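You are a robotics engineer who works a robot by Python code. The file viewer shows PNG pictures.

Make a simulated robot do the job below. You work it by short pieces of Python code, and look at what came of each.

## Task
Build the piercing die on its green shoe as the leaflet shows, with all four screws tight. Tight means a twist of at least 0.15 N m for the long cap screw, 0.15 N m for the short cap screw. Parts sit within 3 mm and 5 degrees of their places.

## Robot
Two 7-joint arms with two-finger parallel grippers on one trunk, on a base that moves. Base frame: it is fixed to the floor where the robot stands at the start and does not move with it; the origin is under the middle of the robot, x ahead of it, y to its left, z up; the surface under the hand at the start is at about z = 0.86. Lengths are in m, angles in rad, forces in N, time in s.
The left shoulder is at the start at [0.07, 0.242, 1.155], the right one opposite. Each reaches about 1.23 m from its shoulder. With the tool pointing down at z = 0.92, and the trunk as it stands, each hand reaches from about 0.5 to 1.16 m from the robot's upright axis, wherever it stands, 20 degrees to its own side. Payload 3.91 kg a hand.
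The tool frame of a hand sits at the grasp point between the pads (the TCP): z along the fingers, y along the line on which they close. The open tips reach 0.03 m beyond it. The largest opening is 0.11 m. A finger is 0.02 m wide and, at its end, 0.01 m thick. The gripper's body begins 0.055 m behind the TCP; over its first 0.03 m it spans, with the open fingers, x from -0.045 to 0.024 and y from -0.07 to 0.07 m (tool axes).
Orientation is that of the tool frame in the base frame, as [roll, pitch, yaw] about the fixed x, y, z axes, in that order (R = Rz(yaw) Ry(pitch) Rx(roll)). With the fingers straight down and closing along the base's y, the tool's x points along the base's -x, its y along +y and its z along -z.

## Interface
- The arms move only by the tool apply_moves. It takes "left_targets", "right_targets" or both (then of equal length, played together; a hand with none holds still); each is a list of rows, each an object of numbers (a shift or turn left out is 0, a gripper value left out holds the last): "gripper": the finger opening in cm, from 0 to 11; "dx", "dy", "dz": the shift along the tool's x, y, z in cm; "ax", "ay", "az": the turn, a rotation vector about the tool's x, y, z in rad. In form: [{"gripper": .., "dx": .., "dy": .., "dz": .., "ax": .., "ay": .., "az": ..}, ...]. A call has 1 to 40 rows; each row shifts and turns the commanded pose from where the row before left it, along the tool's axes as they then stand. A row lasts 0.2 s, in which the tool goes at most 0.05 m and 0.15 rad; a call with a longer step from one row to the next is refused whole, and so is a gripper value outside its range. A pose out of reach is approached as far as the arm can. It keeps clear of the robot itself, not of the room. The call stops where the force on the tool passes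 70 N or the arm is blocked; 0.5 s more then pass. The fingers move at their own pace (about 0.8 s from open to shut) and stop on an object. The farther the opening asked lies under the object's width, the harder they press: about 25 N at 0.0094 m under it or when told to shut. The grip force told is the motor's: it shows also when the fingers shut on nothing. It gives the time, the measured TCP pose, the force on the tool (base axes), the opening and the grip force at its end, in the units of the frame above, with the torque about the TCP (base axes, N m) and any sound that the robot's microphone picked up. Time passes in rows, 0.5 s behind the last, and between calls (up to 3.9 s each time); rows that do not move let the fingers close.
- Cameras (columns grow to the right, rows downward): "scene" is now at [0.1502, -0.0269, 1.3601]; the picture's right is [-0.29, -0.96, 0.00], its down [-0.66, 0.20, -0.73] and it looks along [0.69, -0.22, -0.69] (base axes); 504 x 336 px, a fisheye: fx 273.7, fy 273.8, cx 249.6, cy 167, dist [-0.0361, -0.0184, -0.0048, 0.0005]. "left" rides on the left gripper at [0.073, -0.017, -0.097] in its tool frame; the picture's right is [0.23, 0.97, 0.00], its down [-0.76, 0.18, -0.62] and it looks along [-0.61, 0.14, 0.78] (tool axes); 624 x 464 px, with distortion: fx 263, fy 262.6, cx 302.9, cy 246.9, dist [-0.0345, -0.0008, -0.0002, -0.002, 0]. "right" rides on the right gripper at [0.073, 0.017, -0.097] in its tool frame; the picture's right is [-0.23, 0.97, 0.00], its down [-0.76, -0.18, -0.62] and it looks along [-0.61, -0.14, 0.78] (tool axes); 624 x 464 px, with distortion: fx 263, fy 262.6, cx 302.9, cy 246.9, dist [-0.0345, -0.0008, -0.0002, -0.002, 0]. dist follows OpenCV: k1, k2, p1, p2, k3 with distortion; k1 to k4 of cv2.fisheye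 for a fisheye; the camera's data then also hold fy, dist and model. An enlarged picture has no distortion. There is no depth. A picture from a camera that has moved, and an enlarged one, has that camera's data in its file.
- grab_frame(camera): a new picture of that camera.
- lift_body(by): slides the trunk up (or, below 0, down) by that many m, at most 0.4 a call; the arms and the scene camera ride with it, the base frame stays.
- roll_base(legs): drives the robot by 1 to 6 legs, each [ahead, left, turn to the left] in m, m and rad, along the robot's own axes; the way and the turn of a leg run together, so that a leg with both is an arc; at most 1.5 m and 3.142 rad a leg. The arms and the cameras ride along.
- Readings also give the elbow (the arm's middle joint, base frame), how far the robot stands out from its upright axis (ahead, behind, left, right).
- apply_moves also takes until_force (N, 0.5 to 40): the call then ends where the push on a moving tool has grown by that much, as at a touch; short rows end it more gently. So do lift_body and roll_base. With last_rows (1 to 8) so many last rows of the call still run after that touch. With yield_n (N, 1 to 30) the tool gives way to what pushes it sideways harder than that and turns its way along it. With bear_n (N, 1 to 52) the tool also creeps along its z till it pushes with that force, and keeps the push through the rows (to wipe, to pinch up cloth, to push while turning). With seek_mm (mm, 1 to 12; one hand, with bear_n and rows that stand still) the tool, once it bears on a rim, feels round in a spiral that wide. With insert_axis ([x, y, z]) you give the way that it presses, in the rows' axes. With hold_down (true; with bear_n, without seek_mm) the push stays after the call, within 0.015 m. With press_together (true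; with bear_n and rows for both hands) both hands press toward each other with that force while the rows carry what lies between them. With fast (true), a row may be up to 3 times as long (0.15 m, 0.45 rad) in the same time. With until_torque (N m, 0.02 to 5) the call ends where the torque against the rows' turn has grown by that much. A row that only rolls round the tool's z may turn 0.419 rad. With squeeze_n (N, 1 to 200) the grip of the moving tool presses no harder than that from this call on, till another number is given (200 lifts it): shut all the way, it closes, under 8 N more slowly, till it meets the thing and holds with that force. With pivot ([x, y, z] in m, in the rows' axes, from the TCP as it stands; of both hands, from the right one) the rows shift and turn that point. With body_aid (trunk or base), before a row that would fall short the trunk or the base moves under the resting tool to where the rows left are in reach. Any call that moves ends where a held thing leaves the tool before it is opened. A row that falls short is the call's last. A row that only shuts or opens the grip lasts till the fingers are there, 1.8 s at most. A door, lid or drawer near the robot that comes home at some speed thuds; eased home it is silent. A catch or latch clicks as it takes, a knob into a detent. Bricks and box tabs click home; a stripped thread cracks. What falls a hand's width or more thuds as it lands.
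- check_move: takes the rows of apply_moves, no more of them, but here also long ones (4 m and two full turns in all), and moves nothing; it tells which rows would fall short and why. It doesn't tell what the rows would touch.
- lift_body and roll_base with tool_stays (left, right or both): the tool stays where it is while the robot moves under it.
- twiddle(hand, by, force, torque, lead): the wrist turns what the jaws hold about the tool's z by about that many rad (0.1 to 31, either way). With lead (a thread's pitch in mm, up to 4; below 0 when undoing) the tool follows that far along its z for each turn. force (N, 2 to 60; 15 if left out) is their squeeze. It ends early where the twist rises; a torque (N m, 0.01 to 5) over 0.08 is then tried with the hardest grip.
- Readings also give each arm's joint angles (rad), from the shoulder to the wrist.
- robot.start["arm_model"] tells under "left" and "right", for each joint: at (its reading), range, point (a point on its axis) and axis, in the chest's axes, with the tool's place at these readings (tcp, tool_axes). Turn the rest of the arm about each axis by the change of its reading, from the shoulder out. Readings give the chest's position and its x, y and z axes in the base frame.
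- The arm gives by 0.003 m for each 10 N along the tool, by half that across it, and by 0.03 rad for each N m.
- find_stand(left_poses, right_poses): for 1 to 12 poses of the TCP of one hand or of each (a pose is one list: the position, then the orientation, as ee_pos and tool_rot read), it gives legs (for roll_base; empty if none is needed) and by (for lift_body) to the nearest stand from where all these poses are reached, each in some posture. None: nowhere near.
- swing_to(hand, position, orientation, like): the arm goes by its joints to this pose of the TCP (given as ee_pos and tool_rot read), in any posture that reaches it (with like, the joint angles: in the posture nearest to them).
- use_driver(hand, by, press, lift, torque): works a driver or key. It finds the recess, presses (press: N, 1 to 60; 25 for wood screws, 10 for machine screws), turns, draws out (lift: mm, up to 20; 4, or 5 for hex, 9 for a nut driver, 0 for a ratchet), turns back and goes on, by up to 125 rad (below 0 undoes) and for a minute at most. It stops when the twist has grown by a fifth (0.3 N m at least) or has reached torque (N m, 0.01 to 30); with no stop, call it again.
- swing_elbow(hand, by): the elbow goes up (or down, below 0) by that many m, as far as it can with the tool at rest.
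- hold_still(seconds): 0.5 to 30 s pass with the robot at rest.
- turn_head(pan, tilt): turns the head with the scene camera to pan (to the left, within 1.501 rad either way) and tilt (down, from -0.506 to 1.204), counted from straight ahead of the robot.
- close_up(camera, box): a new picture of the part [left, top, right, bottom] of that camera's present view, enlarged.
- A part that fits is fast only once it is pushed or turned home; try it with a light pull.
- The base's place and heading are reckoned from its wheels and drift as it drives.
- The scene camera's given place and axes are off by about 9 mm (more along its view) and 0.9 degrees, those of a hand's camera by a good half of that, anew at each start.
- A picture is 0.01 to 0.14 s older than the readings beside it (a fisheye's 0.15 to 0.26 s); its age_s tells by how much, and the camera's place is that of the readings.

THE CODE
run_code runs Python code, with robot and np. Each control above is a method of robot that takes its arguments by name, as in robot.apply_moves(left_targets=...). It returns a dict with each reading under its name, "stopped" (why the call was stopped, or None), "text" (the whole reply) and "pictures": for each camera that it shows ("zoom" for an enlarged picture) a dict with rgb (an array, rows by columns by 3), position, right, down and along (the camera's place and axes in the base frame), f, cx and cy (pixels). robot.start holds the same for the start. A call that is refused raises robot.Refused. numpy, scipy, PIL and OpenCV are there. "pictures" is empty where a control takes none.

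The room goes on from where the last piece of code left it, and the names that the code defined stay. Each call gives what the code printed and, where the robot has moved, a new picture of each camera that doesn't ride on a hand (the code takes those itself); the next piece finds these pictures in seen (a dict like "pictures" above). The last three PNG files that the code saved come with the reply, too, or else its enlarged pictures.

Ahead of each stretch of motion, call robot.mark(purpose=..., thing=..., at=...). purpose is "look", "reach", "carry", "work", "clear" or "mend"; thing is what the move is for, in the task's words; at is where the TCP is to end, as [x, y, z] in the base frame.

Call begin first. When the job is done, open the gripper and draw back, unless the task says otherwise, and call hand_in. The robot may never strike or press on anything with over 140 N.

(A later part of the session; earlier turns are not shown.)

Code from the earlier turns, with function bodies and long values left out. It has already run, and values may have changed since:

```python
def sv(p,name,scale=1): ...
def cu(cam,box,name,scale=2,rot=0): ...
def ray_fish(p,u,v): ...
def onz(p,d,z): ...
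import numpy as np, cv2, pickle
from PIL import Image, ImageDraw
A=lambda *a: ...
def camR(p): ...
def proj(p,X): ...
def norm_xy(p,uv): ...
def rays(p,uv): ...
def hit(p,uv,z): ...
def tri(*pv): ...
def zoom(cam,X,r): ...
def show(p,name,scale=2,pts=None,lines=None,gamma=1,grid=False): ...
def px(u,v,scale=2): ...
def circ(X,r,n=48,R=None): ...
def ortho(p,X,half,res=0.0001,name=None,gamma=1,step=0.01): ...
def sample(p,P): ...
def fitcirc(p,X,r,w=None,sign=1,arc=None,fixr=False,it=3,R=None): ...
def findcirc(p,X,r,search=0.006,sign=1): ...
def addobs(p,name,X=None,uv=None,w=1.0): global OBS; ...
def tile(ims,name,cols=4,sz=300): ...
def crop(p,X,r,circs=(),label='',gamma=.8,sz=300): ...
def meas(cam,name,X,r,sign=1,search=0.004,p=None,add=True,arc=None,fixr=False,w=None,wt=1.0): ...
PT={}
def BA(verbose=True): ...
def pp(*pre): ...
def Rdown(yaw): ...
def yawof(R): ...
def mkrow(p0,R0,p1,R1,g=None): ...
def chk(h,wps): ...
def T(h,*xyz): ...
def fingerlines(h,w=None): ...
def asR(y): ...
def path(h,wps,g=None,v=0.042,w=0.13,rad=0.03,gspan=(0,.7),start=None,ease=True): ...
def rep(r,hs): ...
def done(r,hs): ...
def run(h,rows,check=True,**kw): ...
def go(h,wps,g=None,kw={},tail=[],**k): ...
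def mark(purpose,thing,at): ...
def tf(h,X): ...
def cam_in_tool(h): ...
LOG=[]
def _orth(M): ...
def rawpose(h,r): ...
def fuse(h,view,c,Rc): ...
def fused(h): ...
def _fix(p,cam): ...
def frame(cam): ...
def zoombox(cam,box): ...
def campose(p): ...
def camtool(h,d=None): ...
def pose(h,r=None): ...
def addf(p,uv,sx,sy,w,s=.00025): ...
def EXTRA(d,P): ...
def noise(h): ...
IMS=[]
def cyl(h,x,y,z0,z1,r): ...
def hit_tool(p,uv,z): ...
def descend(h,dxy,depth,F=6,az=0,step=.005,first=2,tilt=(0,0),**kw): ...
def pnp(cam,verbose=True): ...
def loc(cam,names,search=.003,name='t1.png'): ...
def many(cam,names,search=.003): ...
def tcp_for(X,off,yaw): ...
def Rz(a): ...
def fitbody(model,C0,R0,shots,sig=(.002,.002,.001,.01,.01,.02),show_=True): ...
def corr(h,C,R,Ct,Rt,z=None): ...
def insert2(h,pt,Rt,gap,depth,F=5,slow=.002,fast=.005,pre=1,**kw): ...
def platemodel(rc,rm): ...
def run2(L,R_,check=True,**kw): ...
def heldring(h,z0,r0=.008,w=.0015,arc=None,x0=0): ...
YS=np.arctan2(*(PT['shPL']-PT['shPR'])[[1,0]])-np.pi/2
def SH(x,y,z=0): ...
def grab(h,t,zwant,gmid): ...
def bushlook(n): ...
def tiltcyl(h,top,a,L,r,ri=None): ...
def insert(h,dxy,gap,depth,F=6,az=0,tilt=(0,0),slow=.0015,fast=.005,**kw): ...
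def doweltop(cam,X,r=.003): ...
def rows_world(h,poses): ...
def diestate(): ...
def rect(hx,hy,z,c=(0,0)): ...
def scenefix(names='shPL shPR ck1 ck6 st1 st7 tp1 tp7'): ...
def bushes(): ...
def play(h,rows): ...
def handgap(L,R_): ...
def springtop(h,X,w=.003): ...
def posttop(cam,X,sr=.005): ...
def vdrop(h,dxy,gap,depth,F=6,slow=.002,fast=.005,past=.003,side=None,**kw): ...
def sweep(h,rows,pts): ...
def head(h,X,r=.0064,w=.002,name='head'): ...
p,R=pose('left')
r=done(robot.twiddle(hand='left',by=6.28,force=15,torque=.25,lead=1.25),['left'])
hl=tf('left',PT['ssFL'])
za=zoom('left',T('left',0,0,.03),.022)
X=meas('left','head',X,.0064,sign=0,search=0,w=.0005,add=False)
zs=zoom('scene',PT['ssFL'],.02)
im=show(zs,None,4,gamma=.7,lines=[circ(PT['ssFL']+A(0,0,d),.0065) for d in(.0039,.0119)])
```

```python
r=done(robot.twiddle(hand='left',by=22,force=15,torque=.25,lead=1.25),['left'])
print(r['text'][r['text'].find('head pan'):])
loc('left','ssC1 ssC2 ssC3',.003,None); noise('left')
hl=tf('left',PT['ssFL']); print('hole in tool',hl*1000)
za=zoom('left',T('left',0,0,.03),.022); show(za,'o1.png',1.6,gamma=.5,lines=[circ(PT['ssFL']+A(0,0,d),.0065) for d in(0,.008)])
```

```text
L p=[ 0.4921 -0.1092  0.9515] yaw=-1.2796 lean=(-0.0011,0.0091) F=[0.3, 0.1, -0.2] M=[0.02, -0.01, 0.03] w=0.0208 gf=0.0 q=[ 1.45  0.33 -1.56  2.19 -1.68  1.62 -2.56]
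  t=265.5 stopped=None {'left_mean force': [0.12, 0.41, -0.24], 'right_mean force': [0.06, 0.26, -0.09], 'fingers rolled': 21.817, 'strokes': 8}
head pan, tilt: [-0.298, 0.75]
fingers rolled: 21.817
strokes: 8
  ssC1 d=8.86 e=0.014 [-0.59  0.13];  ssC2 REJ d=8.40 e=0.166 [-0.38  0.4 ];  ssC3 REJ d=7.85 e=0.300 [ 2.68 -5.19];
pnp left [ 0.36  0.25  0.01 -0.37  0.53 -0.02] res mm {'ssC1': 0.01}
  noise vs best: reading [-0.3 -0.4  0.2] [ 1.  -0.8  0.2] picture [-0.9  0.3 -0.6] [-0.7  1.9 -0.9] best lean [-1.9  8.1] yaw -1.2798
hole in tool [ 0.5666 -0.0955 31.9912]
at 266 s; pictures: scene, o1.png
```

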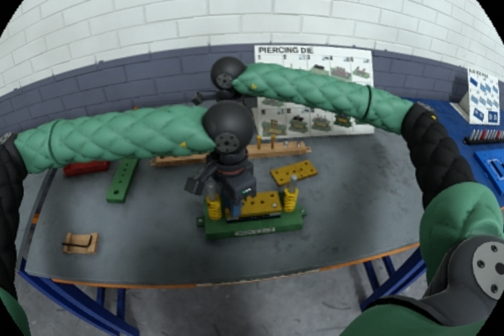

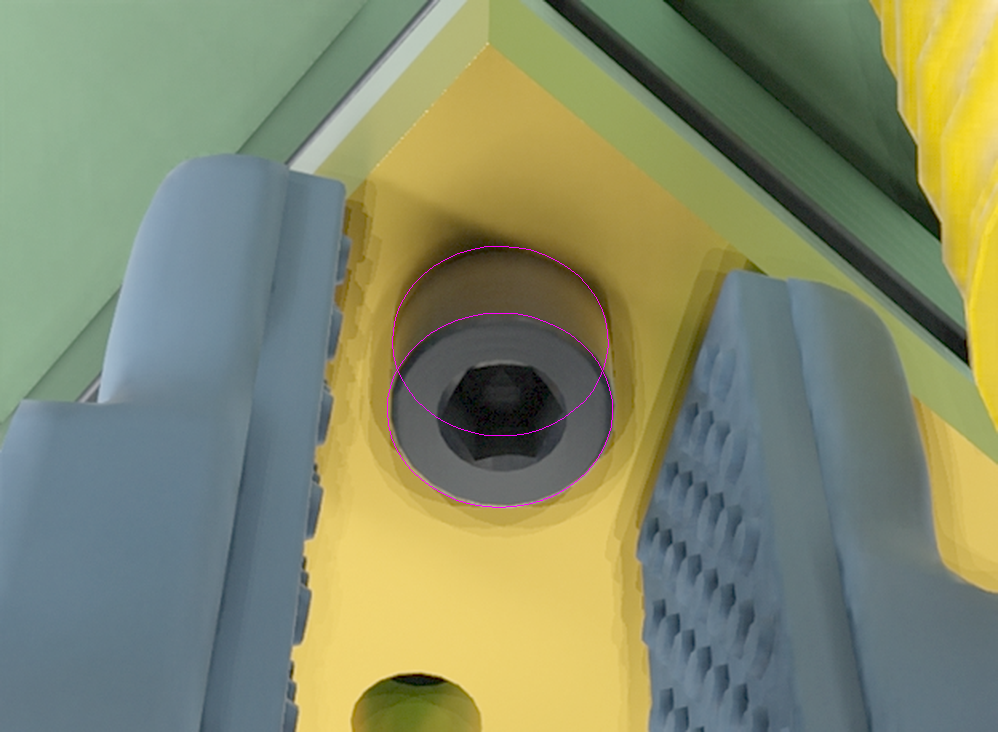

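```python
r=done(robot.twiddle(hand='left',by=6,force=15,torque=.25,lead=1.25),['left'])
print(r['text'][r['text'].find('head pan'):])
loc('left','ssC1 ssC2 ssC3',.003,None); noise('left')
hl=tf('left',PT['ssFL']); print('hole in tool',hl*1000)
za=zoom('left',T('left',0,0,.03),.022); show(za,'o1.png',1.6,gamma=.5,lines=[circ(PT['ssFL']+A(0,0,d),.0065) for d in(0,.008)])
```

```text
L p=[ 0.4932 -0.1069  0.9508] yaw=-1.0006 lean=(-0.0058,0.0176) F=[-0.8, 0.5, 0.2] M=[0.01, 0.0, 0.02] w=0.0204 gf=0.0 q=[ 1.44  0.33 -1.55  2.19 -1.68  1.63 -2.28]
  t=290.1 stopped=None {'left_mean force': [-0.28, -0.11, -0.16], 'right_mean force': [0.0, -0.2, -0.07], 'fingers rolled': 6.004, 'strokes': 3}
head pan, tilt: [-0.298, 0.75]
fingers rolled: 6.004
strokes: 3
  ssC1 REJ d=9.48 e=0.166 [-1.48  1.15];  ssC2 REJ d=10.53 e=0.371 [-3.48 -3.4 ];  ssC3 d=8.81 e=0.023 [-1.23  1.77];
pnp left [ 0.01  1.13 -0.12 -1.81 -0.05 -0.53] res mm {'ssC3': 0.04}
  noise vs best: reading [ 0.3  1.1 -0.4] [ 3.2 -0.1  0.3] picture [-1.9  0.1 -1.4] [-0.2  2.2 -1.1] best lean [-5.9 14.4] yaw -1.0009
hole in tool [-0.0443 -0.7773 31.9432]
at 290 s; pictures: scene, o1.png
```

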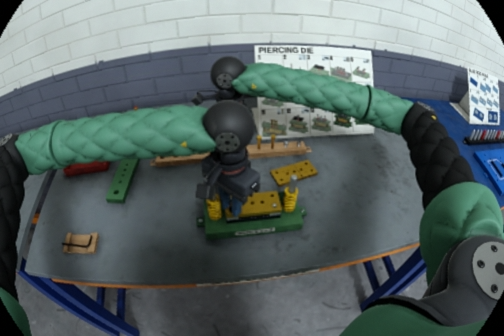

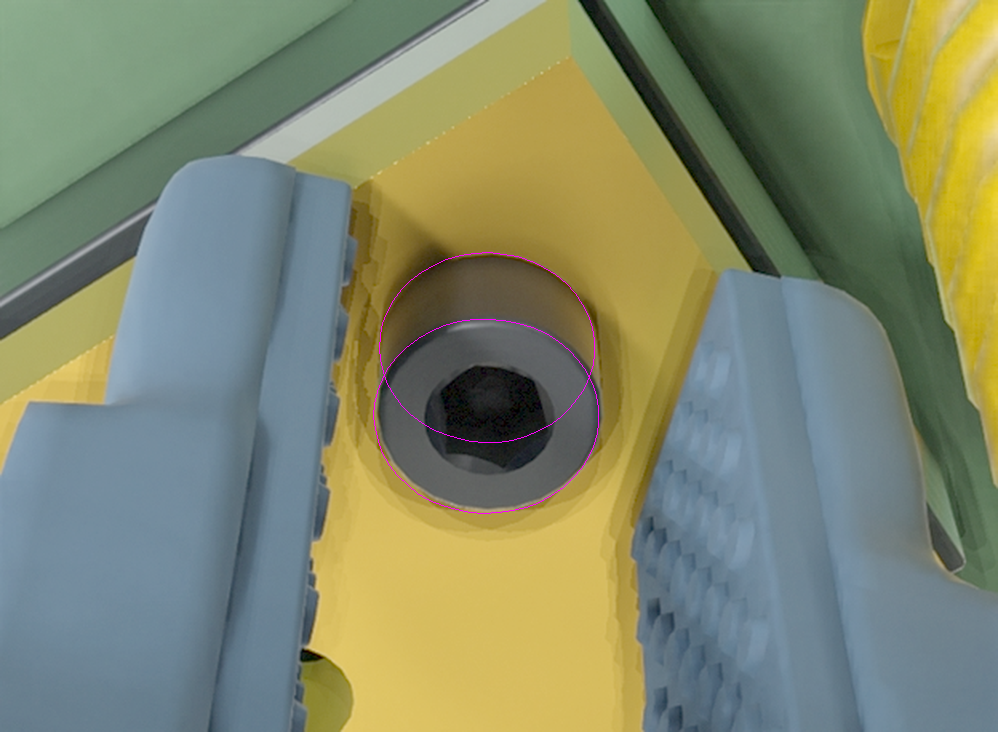

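```python
import inspect
pl=frame('left'); show(pl,'a.png',2,gamma=.8)
X=SH(-.015,.048,.0318+.008)
pz=zoom('left',X,.03); show(pz,'b.png',2,gamma=.6)
ps=frame('scene'); show(ps,'c.png',2.5)
print(robot.start['arm_model']['left'])
for r in LOG[-4:]: print(r['text'][:2000] if 'text' in r else r); print('---')
```

```text
{'at': [1.4392, 0.991, -0.9636, 2.19702, -1.33238, 2.0101, -1.90538], 'range': [[-1.15192, 2.96706], [-0.40143, 2.56563], [-2.56563, 2.56563], [0.03491, 2.51327], [-2.86234, 2.86234], [-2.00713, 2.00713], [-3.00197, 3.00197]], 'point': [[0.0598, 0.1556, 0.0013], [0.0598, 0.2423, 0.0013], [0.148, 0.378, -0.0095], [0.3817, 0.678, -0.0169], [0.4609, 0.5568, 0.0602], [0.5595, 0.2666, 0.2061], [0.5604, 0.2666, 0.1511]], 'axis': [[0.0, -1.0, -0.0002], [0.1224, -0.0002, 0.9925], [-0.5437, -0.8366, 0.0669], [0.3732, -0.3124, -0.8736], [-0.2905, 0.8549, -0.4298], [0.9443, 0.3287, 0.0156], [-0.0164, -0.0004, 0.9999]], 'slides': [False, False, False, False, False, False, False], 'tcp': [0.5626, 0.2667, 0.0161], 'tool_axes': [[-0.9999, -0.0005, -0.0164], [-0.0005, 1.0, 0.0004], [0.0164, 0.0004, -0.9999]]}
t: 174.8
left_ee_pos: [0.4912, -0.1081, 0.9561]
left_tool_rot: [-3.136, 0.001, -1.445]
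left_contact_force: [2.3, 1.4, 0.8]
left_moment: [0.01, -0.05, -0.01]
left_gripper_width: 0.0125
left_grip_force: 24.4
left_joint angles: [1.459, 0.328, -1.555, 2.199, -1.682, 1.62, 0.422]
left_elbow: [0.5892, 0.3817, 1.136]
right_ee_pos: [0.7279, -0.1721, 0.9369]
right_tool_rot: [-3.141, -0.003, 1.38]
right_contact_force: [-0.4, 0.3, 0.7]
right_moment: [0.04, -0.02, -0.02]
right_gripper_width: 0.026
right_grip_force: 0.0
right_joint angles: [1.274, 0.782, -1.304, 1.932, -1.758, 1.689, -0.271]
right_elbow: [0.4643, -0.5972, 1.0818]
left joints allow a turn about the tool's z of: [3.316, -2.618]
trunk travel left (down, up): [-0.635, 0.305]
robot x, y, heading: [0.0004, 0.0019, 0.0]
stands out: [0.788, 0.27, 0.454, 0.688]
chest position: [0.0124, -0.0018, 1.1909]
chest axes: [[0.9999, 0.0, -0.0101], [0.0, 1.0, 0.002], [0.0101, -0.002, 0.9999]]
head pan, tilt: [-0.298, 0.75]
---
t: 199.3
left_ee_pos: [0.4915, -0.1088, 0.9542]
left_tool_rot: [3.129, -0.004, -1.446]
left_contact_force: [-0.4, 0.3, -0.1]
left_mean force: [-0.16, 0.11, -0.38]
left_moment: [-0.03, -0.02, -0.02]
left_gripper_width: 0.0214
left_grip_force: 0.1
left_joint angles: [1.388, 0.33, -1.494, 2.196, -1.702, 1.679, 0.407]
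left_elbow: [0.5837, 0.3808, 1.0974]
right_ee_pos: [0.7279, -0.1721, 0.9369]
right_tool_rot: [-3.141, -0.003, 1.38]
right_contact_force: [0.9, 0.0, 0.3]
right_mean force: [0.12, -0.2, 0.06]
right_moment: [0.02, -0.01, -0.02]
right_gripper_width: 0.026
right_grip_force: 0.1
right_joint angles: [1.274, 0.782, -1.304, 1.93, -1.758, 1.689, -0.271]
right_elbow: [0.4643, -0.5972, 1.0818]
trunk travel left (down, up): [-0.635, 0.305]
robot x, y, heading: [0.0004, 0.0019, 0.0]
stands out: [0.788, 0.27, 0.458, 0.688]
chest position: [0.0121, -0.0019, 1.1909]
chest axes: [[1.0, 0.0, -0.0099], [0.0, 1.0, 0.002], [0.0099, -0.002, 0.9999]]
head pan, tilt: [-0.298, 0.75]
fingers rolled: 6.283
strokes: 4
---
t: 265.5
left_ee_pos: [0.4921, -0.1092, 0.9515]
left_tool_rot: [3.14, -0.009, 1.862]
left_contact_force: [0.3, 0.1, -0.2]
left_mean force: [0.12, 0.41, -0.24]
left_moment: [0.02, -0.01, 0.03]
left_gripper_width: 0.0208
left_grip_force: 0.0
left_joint angles: [1.454, 0.328, -1.56, 2.194, -1.682, 1.62, -2.559]
left_elbow: [0.5893, 0.3823, 1.1293]
right_ee_pos: [0.7279, -0.1721, 0.9369]
right_tool_rot: [-3.141, -0.003, 1.38]
right_contact_force: [0.5, 0.6, 0.5]
right_mean force: [0.06, 0.26, -0.09]
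right_moment: [0.01, 0.03, -0.02]
right_gripper_width: 0.026
right_grip_force: 0.0
right_joint angles: [1.274, 0.782, -1.304, 1.93, -1.758, 1.689, -0.271]
right_elbow: [0.4643, -0.5972, 1.0818]
trunk travel left (down, up): [-0.635, 0.305]
robot x, y, heading: [0.0004, 0.0019, 0.0]
stands out: [0.788, 0.27, 0.454, 0.688]
chest position: [0.0122, -0.0019, 1.1909]
chest axes: [[1.0, 0.0, -0.0099], [0.0, 1.0, 0.002], [0.0099, -0.002, 0.9999]]
head pan, tilt: [-0.298, 0.75]
fingers rolled: 21.817
strokes: 8
---
t: 290.1
left_ee_pos: [0.4932, -0.1069, 0.9508]
left_tool_rot: [3.137, -0.018, 2.141]
left_contact_force: [-0.8, 0.5, 0.2]
left_mean force: [-0.28, -0.11, -0.16]
left_moment: [0.01, 0.0, 0.02]
left_gripper_width: 0.0204
left_grip_force: 0.0
left_joint angles: [1.445, 0.326, -1.553, 2.19, -1.681, 1.634, -2.281]
left_elbow: [0.5878, 0.376, 1.1286]
right_ee_pos: [0.7279, -0.1722, 0.9369]
right_tool_rot: [-3.141, -0.003, 1.38]
right_contact_force: [-0.2, -0.3, 0.5]
right_mean force: [0.0, -0.2, -0.07]
right_moment: [-0.02, 0.01, 0.0]
right_gripper_width: 0.026
right_grip_force: 0.0
right_joint angles: [1.274, 0.782, -1.304, 1.93, -1.758, 1.689, -0.271]
right_elbow: [0.4643, -0.5972, 1.0818]
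trunk travel left (down, up): [-0.635, 0.305]
robot x, y, heading: [0.0004, 0.0019, 0.0]
stands out: [0.788, 0.27, 0.453, 0.688]
chest position: [0.0122, -0.002, 1.1909]
chest axes: [[1.0, 0.0, -0.0099], [0.0, 1.0, 0.0021], [0.0099, -0.0021, 0.9999]]
head pan, tilt: [-0.298, 0.75]
fingers rolled: 6.004
strokes: 3
---
at 290 s; pictures: a.png, b.png, c.png
```

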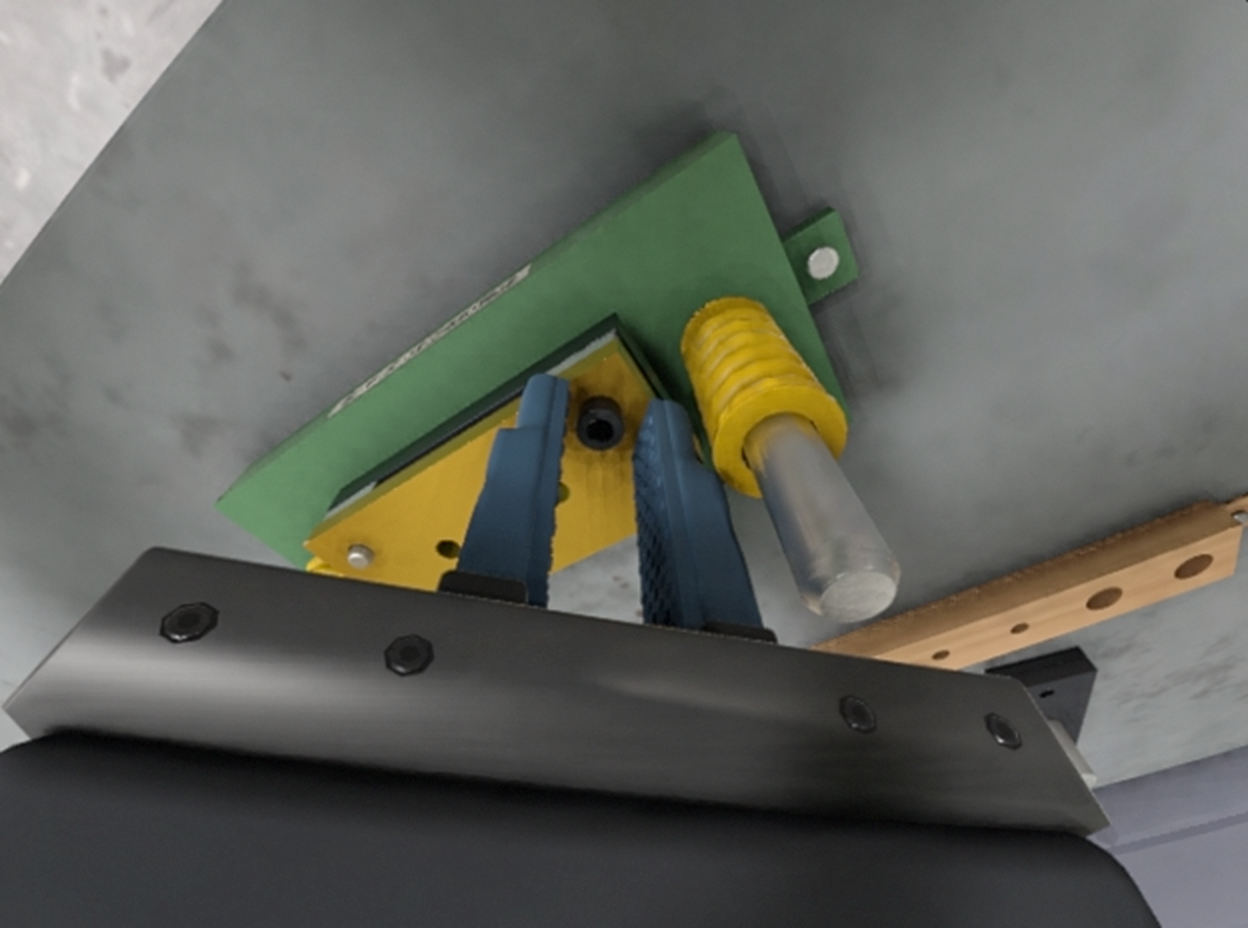

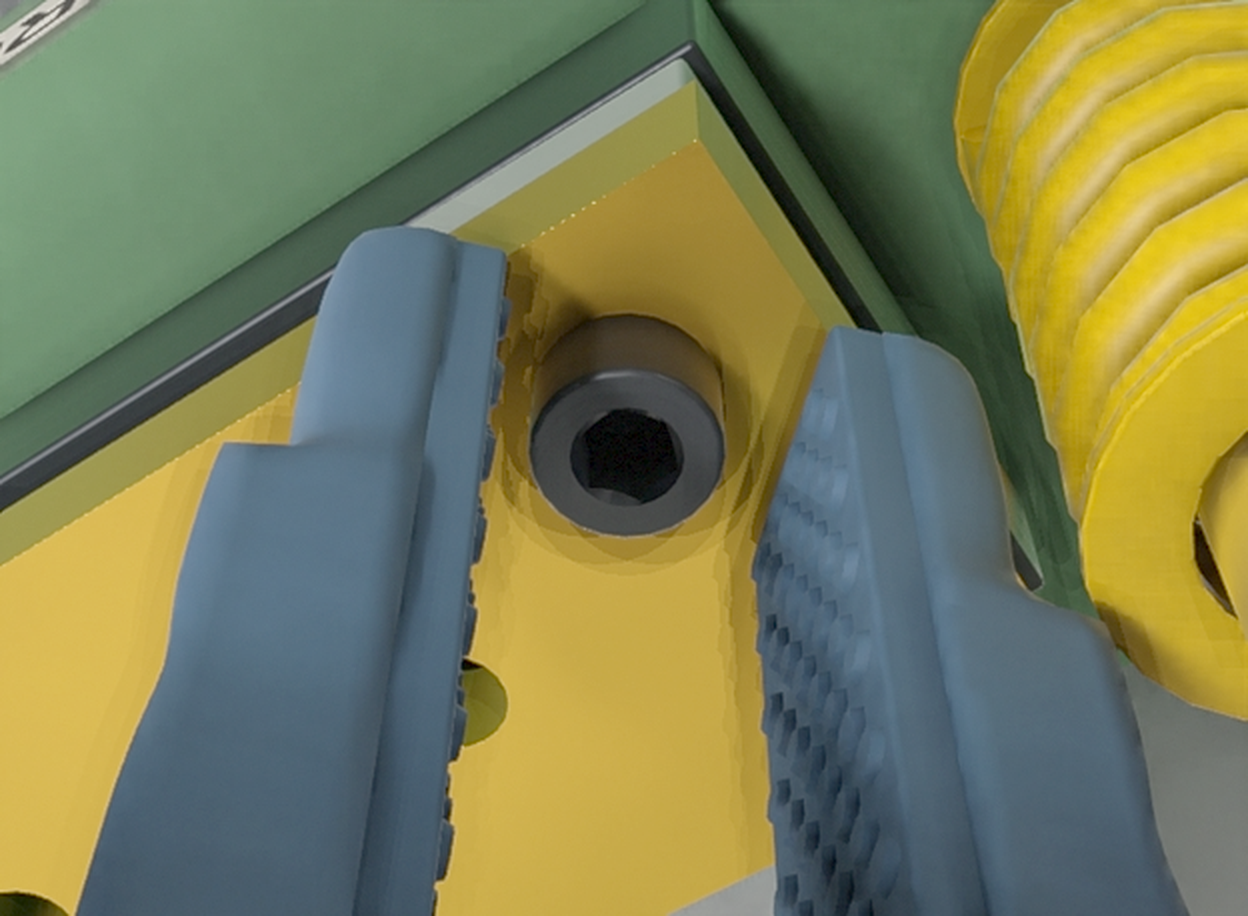

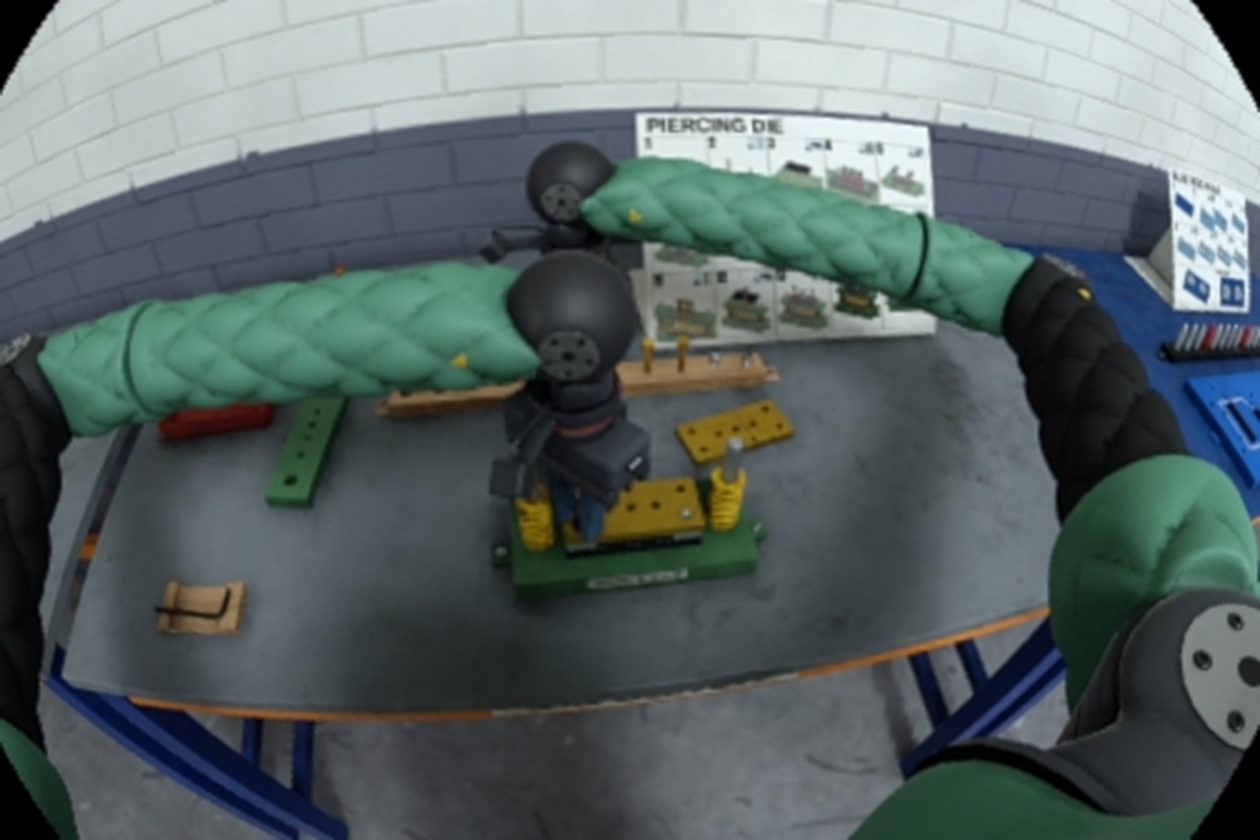

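```python
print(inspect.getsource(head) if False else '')
h='left'
X=SH(-.015,.048,.0318+.008)
def hexang(h,X,name=None):
    p=zoom(h,X,.012)
    o=fitcirc(p,X,.0063,w=.0015,sign=0)
    X1=o[0]
    a,xs,ys=ortho(p,X1,.008,res=0.00002)
    if name: Image.fromarray((255*(np.clip(a/120.,0,1))**.7).astype(np.uint8)).save(name)
    return X1,o[1],o[2]
r=hexang('left',X,'a.png'); print(r, tf('left',r[0])*1000, (r[0]-X)*1000)
p,R=pose('left'); print(p,R[:,2],yawof(R))
```

```text
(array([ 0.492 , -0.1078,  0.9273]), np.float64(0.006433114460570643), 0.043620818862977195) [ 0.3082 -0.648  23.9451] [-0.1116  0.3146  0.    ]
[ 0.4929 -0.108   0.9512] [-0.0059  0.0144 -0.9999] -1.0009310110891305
at 290 s; pictures: a.png
```

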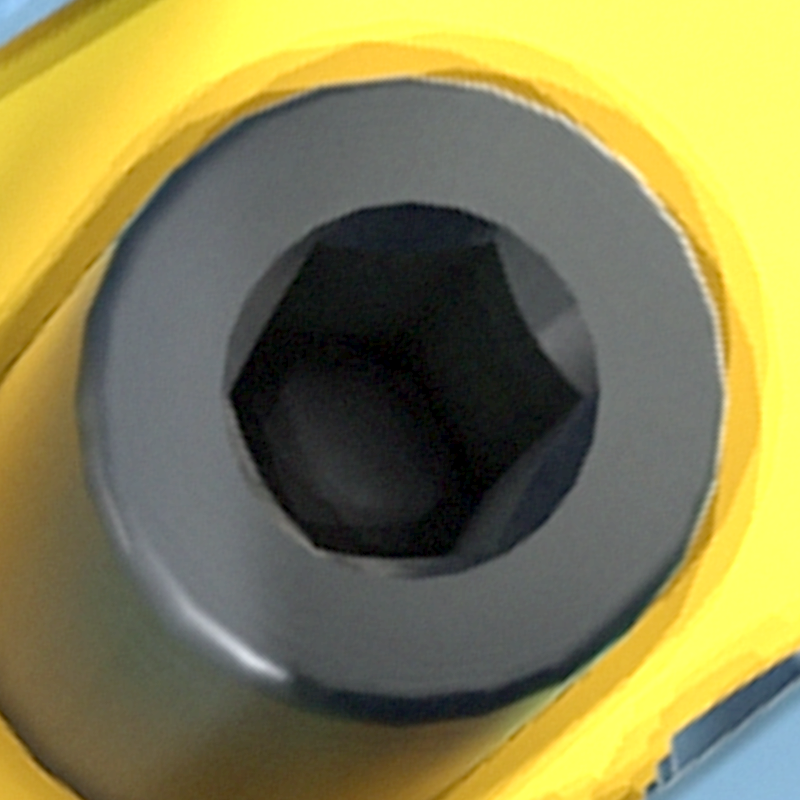

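```python
p,R=pose('left'); Xh=r[0]
mark('work','long cap screw (front left): tighten',p)
R1=Rdown(yawof(R)); p1=A(Xh[0],Xh[1],p[2])
rows=[mkrow(p,R,p1,R1,0.0),dict(gripper=0.0)]
r1=run('left',rows,squeeze_n=200)
print(r1['text'])
```

```text
L p=[ 0.4921 -0.1082  0.9514] yaw=-1.0016 lean=(-0.0006,0.0020) F=[0.1, -3.3, 0.1] M=[-0.07, 0.0, 0.06] w=0.0121 gf=25.1 q=[ 1.44  0.33 -1.55  2.2  -1.69  1.63 -2.28]
  t=290.8 stopped=None {"left joints allow a turn about the tool's z of": [0.698, -5.411]}
t: 290.8
left_ee_pos: [0.4921, -0.1082, 0.9514]
left_tool_rot: [3.141, -0.002, 2.14]
left_contact_force: [0.1, -3.3, 0.1]
left_moment: [-0.07, 0.0, 0.06]
left_gripper_width: 0.0121
left_grip_force: 25.1
left_joint angles: [1.443, 0.33, -1.552, 2.196, -1.691, 1.627, -2.281]
left_elbow: [0.5911, 0.382, 1.1234]
right_ee_pos: [0.7279, -0.1725, 0.9369]
right_tool_rot: [-3.141, -0.003, 1.38]
right_contact_force: [0.1, 0.2, 0.9]
right_moment: [0.0, 0.01, 0.01]
right_gripper_width: 0.026
right_grip_force: 0.1
right_joint angles: [1.274, 0.782, -1.304, 1.93, -1.758, 1.689, -0.271]
right_elbow: [0.4643, -0.5972, 1.0818]
left joints allow a turn about the tool's z of: [0.698, -5.411]
trunk travel left (down, up): [-0.635, 0.305]
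robot x, y, heading: [0.0004, 0.0019, 0.0]
stands out: [0.788, 0.27, 0.455, 0.689]
chest position: [0.0121, -0.0024, 1.1909]
chest axes: [[1.0, -0.0001, -0.0099], [0.0001, 1.0, 0.0024], [0.0099, -0.0024, 0.9999]]
head pan, tilt: [-0.298, 0.75]
at 291 s; pictures: scene
```

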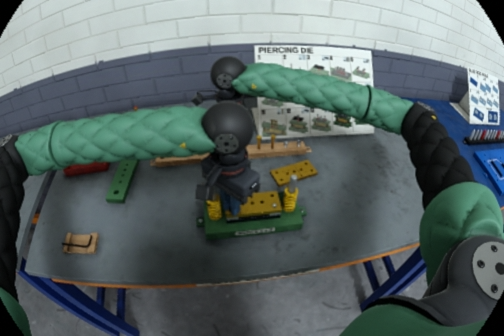

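```python
r2=run('left',[dict(az=.05) for i in range(11)],until_torque=.22)
print(r2['text'][:400])
r_=hexang('left',X,'a.png'); print(r_)
```

```text
L p=[ 0.4918 -0.1072  0.9509] yaw=-1.5446 lean=(0.0047,-0.0039) F=[2.8, 0.1, 0.9] M=[0.01, -0.06, 0.05] w=0.0114 gf=25.1 q=[ 1.46  0.33 -1.57  2.2  -1.69  1.6  -2.82]
  t=293.3 stopped=None {"left joints allow a turn about the tool's z of": [0.175, -5.934]}
t: 293.3
left_ee_pos: [0.4918, -0.1072, 0.9509]
left_tool_rot: [3.137, 0.004, 1.597]
left_contact_force: [2.8, 0.1, 0.9]
left_moment: [0.01, -0.06, 0.05]
left_gripper_width: 0.0114
left_grip_force: 25.1
left_joint angles: [1.463, 0.332, -1.571, 2.201, -1.689, 1.602, -2.819]
left_elbow: [0.5887, 0.3838, 1.1312]
right_ee_pos: [0.728, -0.1721, 0.937]
right_tool_rot: [-3.141, -0.003, 1.38]
right_conta
(array([ 0.4923, -0.107 ,  0.9273]), np.float64(0.0062923909354174225), 0.1320101948428447)
at 293 s; pictures: scene, a.png
```

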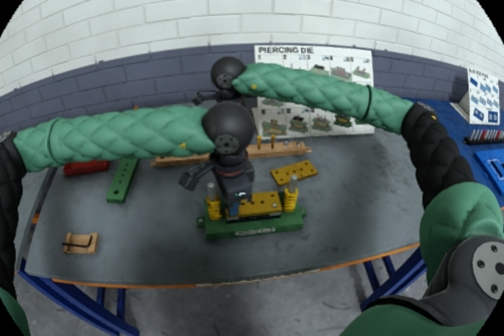

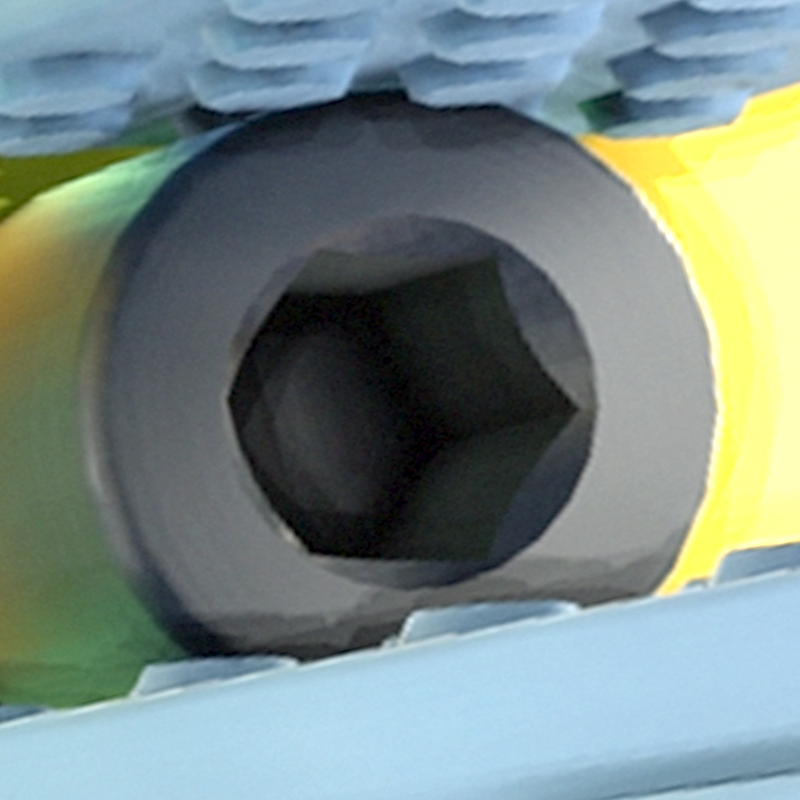

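```python
Ms=[]
for i in range(6):
    q=robot.grab_frame(camera='left')
    Ms.append(q.get('left_moment'))
print(Ms, [k for k in q.keys()][:8])
K0=A(.53,.28,.88)
pk=zoom('scene',K0,.08); show(pk,'a.png',2,gamma=.7)
print(pk['rgb'].shape)
pl=frame('left'); show(pl,'b.png',2,gamma=.8)
pr=frame('right'); show(pr,'c.png',2,gamma=.8)
```

```text
[None, None, None, None, None, None] ['stopped', 'text', 'taken', 'pictures']
(504, 504, 3)
at 293 s; pictures: a.png, b.png, c.png
```

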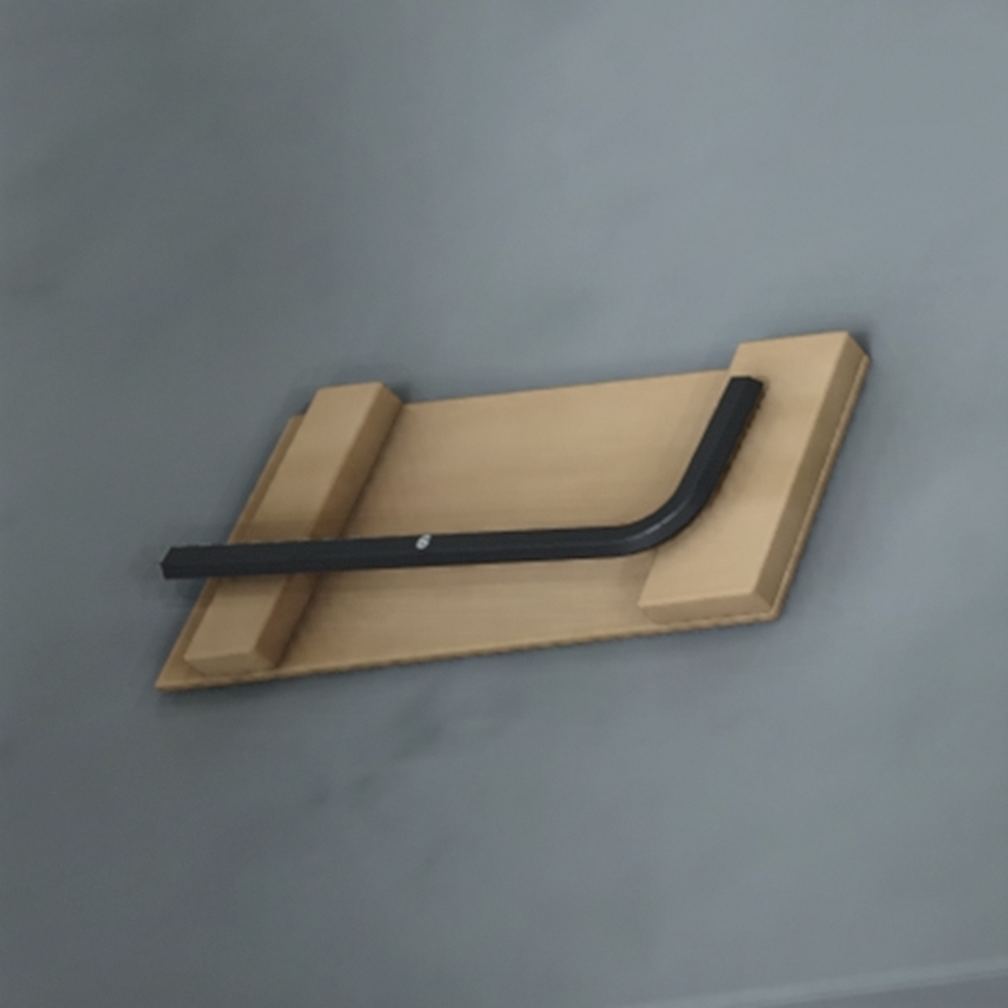

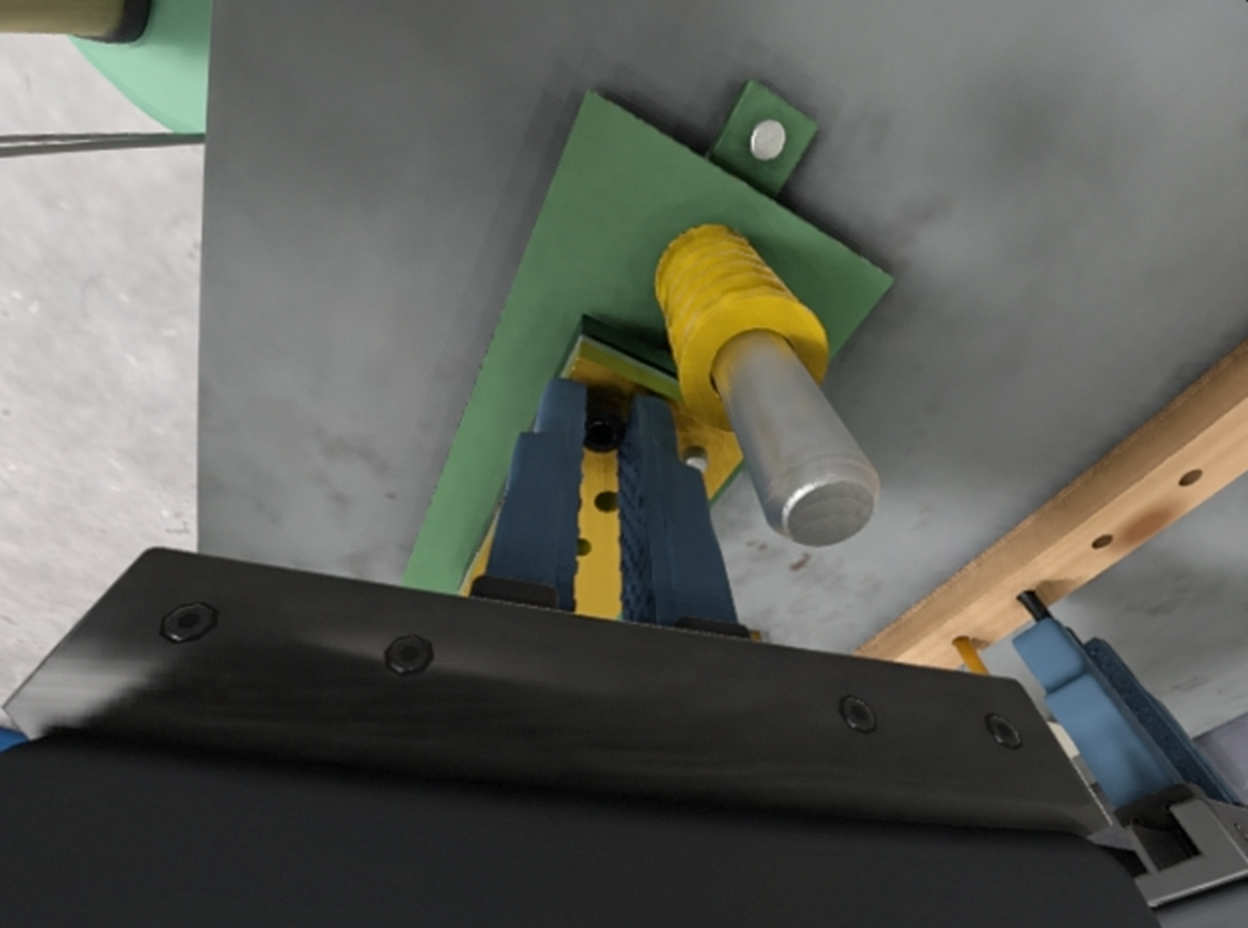

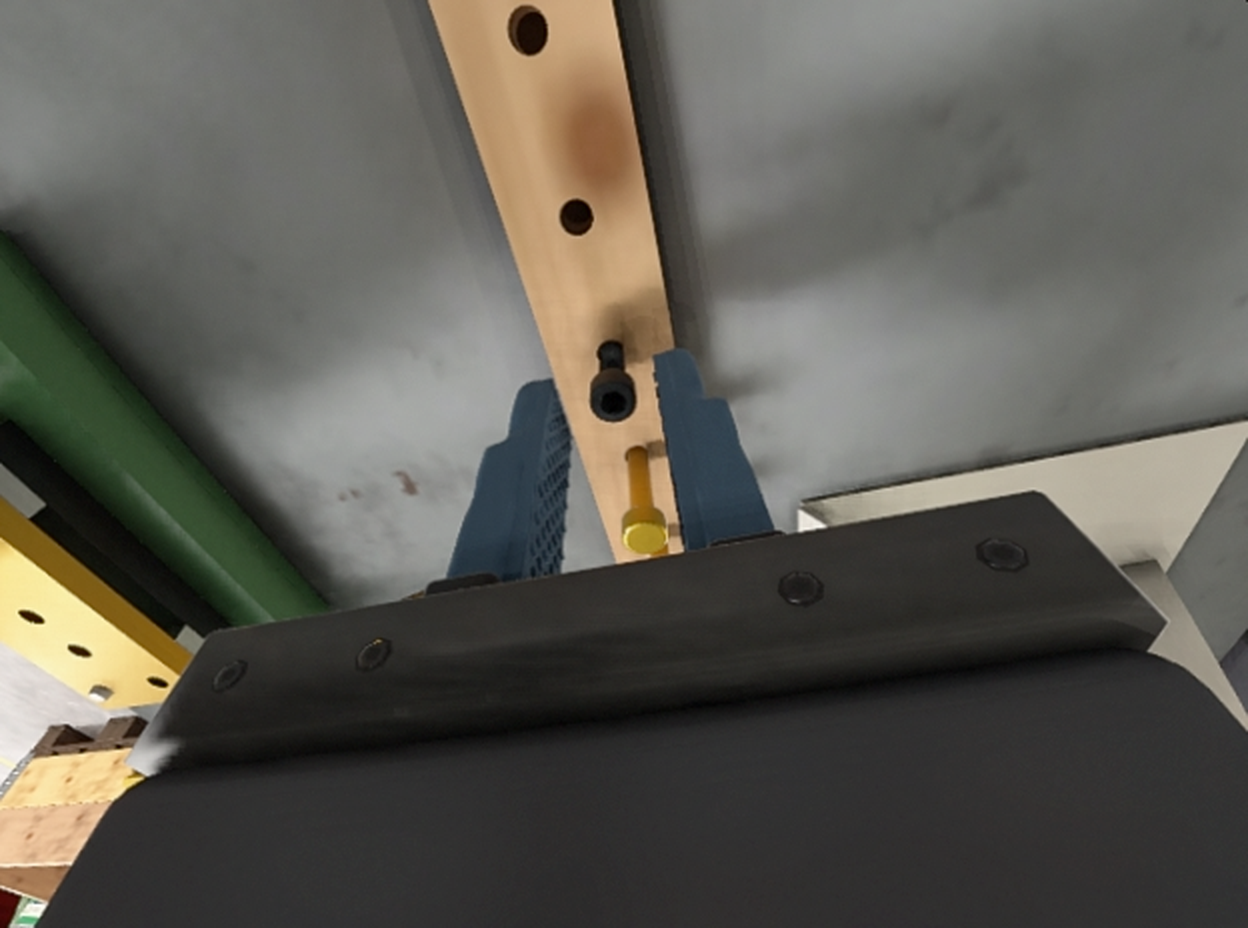

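```python
q=robot.hold_still(seconds=0.5); print(q['left_moment'],q['left_contact_force'],q.get('left_mean force'))
pk=zoom('scene',A(.525,.28,.875),.062); show(pk,'a.png',2.4,gamma=.6)
a,xs,ys=ortho(pk,A(.525,.28,.874),.065,res=.00012,name='b.png',gamma=.7)
```

```text
[0.03, -0.07, -0.01] [3.8, 1.0, 1.2] [3.52, 1.2, 1.31]
at 294 s; pictures: scene, a.png, b.png
```

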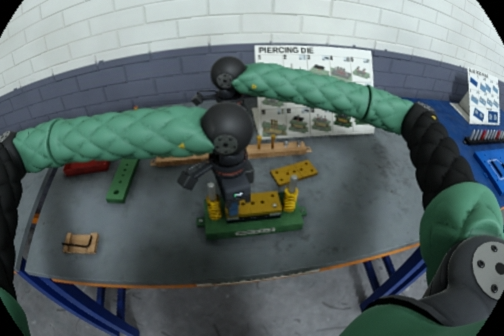

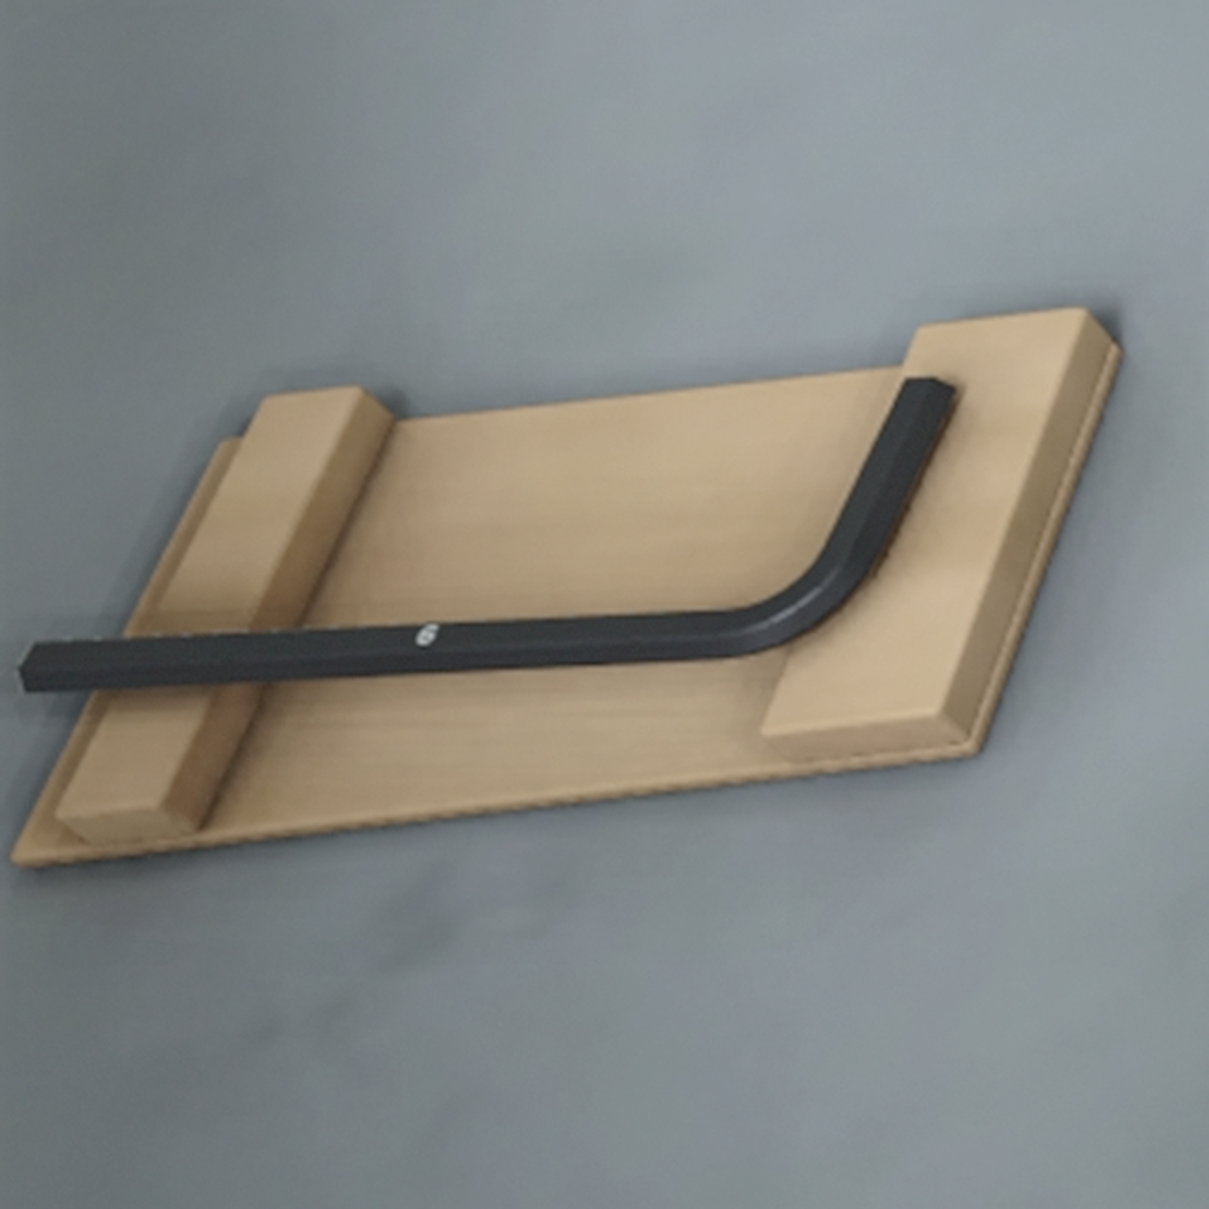

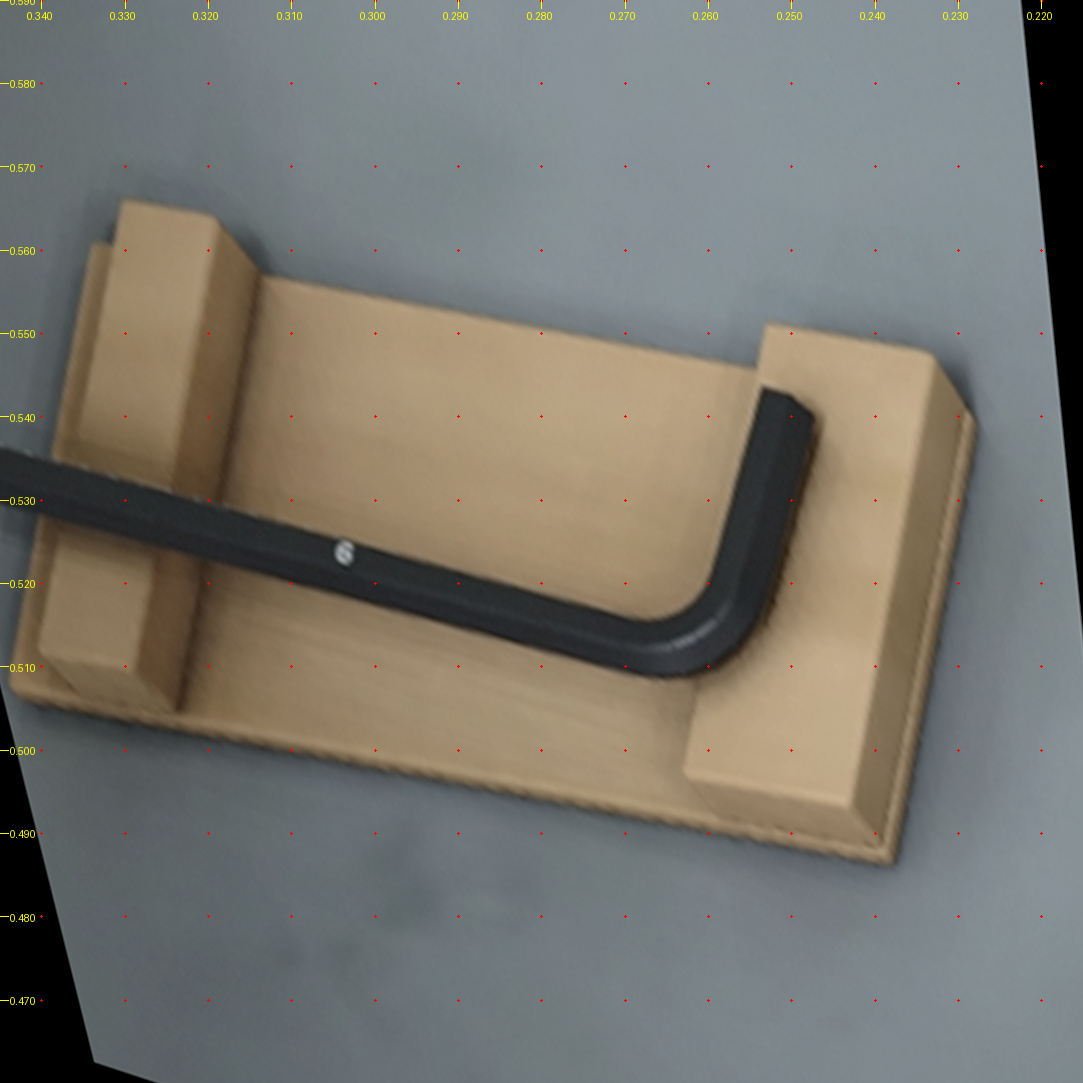

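```python
pl=frame('left'); 
import inspect
def hit_tool_ax(p,uv,ax,val):
    c,d=rays(p,uv); t,R=pose(p['cam']); c=(c-t)@R; d=d@R
    return c+d*((val-c[ax])/d[:,ax])[:,None]
for uv in [(150,548),(1020,678),(5,710),(1108,828)]:
    print(uv,(hit_tool_ax(pl,px(*uv),0,.024)*1000).round(1),(hit_tool_ax(pl,px(*uv),2,-.055)*1000).round(1))
p,R=pose('left')
def box(h,x0,x1,y0,y1,z0,z1):
    L=[]
    for z in (z0,z1): L.append([T(h,x,y,z) for x,y in ((x0,y0),(x1,y0),(x1,y1),(x0,y1),(x0,y0))])
    for x in (x0,x1):
        for y in (y0,y1): L.append([T(h,x,y,z0),T(h,x,y,z1)])
    return L
ps=zoom('scene',T('left',.02,0,-.07),.12); show(ps,'a.png',2.2,lines=box('left',-.045,.024,-.07,.07,-.085,-.055),gamma=.55)
pr=frame('right'); 
try:
    q=zoom('right',T('left',.02,0,-.05),.12); show(q,'b.png',2,gamma=.6)
except Exception as e: print(e)
```

```text
(150, 548) [[ 24.  -53.6 -56.4]] [[ 22.2 -55.  -55. ]]
(1020, 678) [[ 24.   53.7 -55.7]] [[ 23.1  55.  -55. ]]
(5, 710) [[ 24.  -53.4 -74.6]] [[-23.2 -89.7 -55. ]]
(1108, 828) [[ 24.   52.4 -74.8]] [[-24.1 121.7 -55. ]]
at 294 s; pictures: a.png, b.png
```

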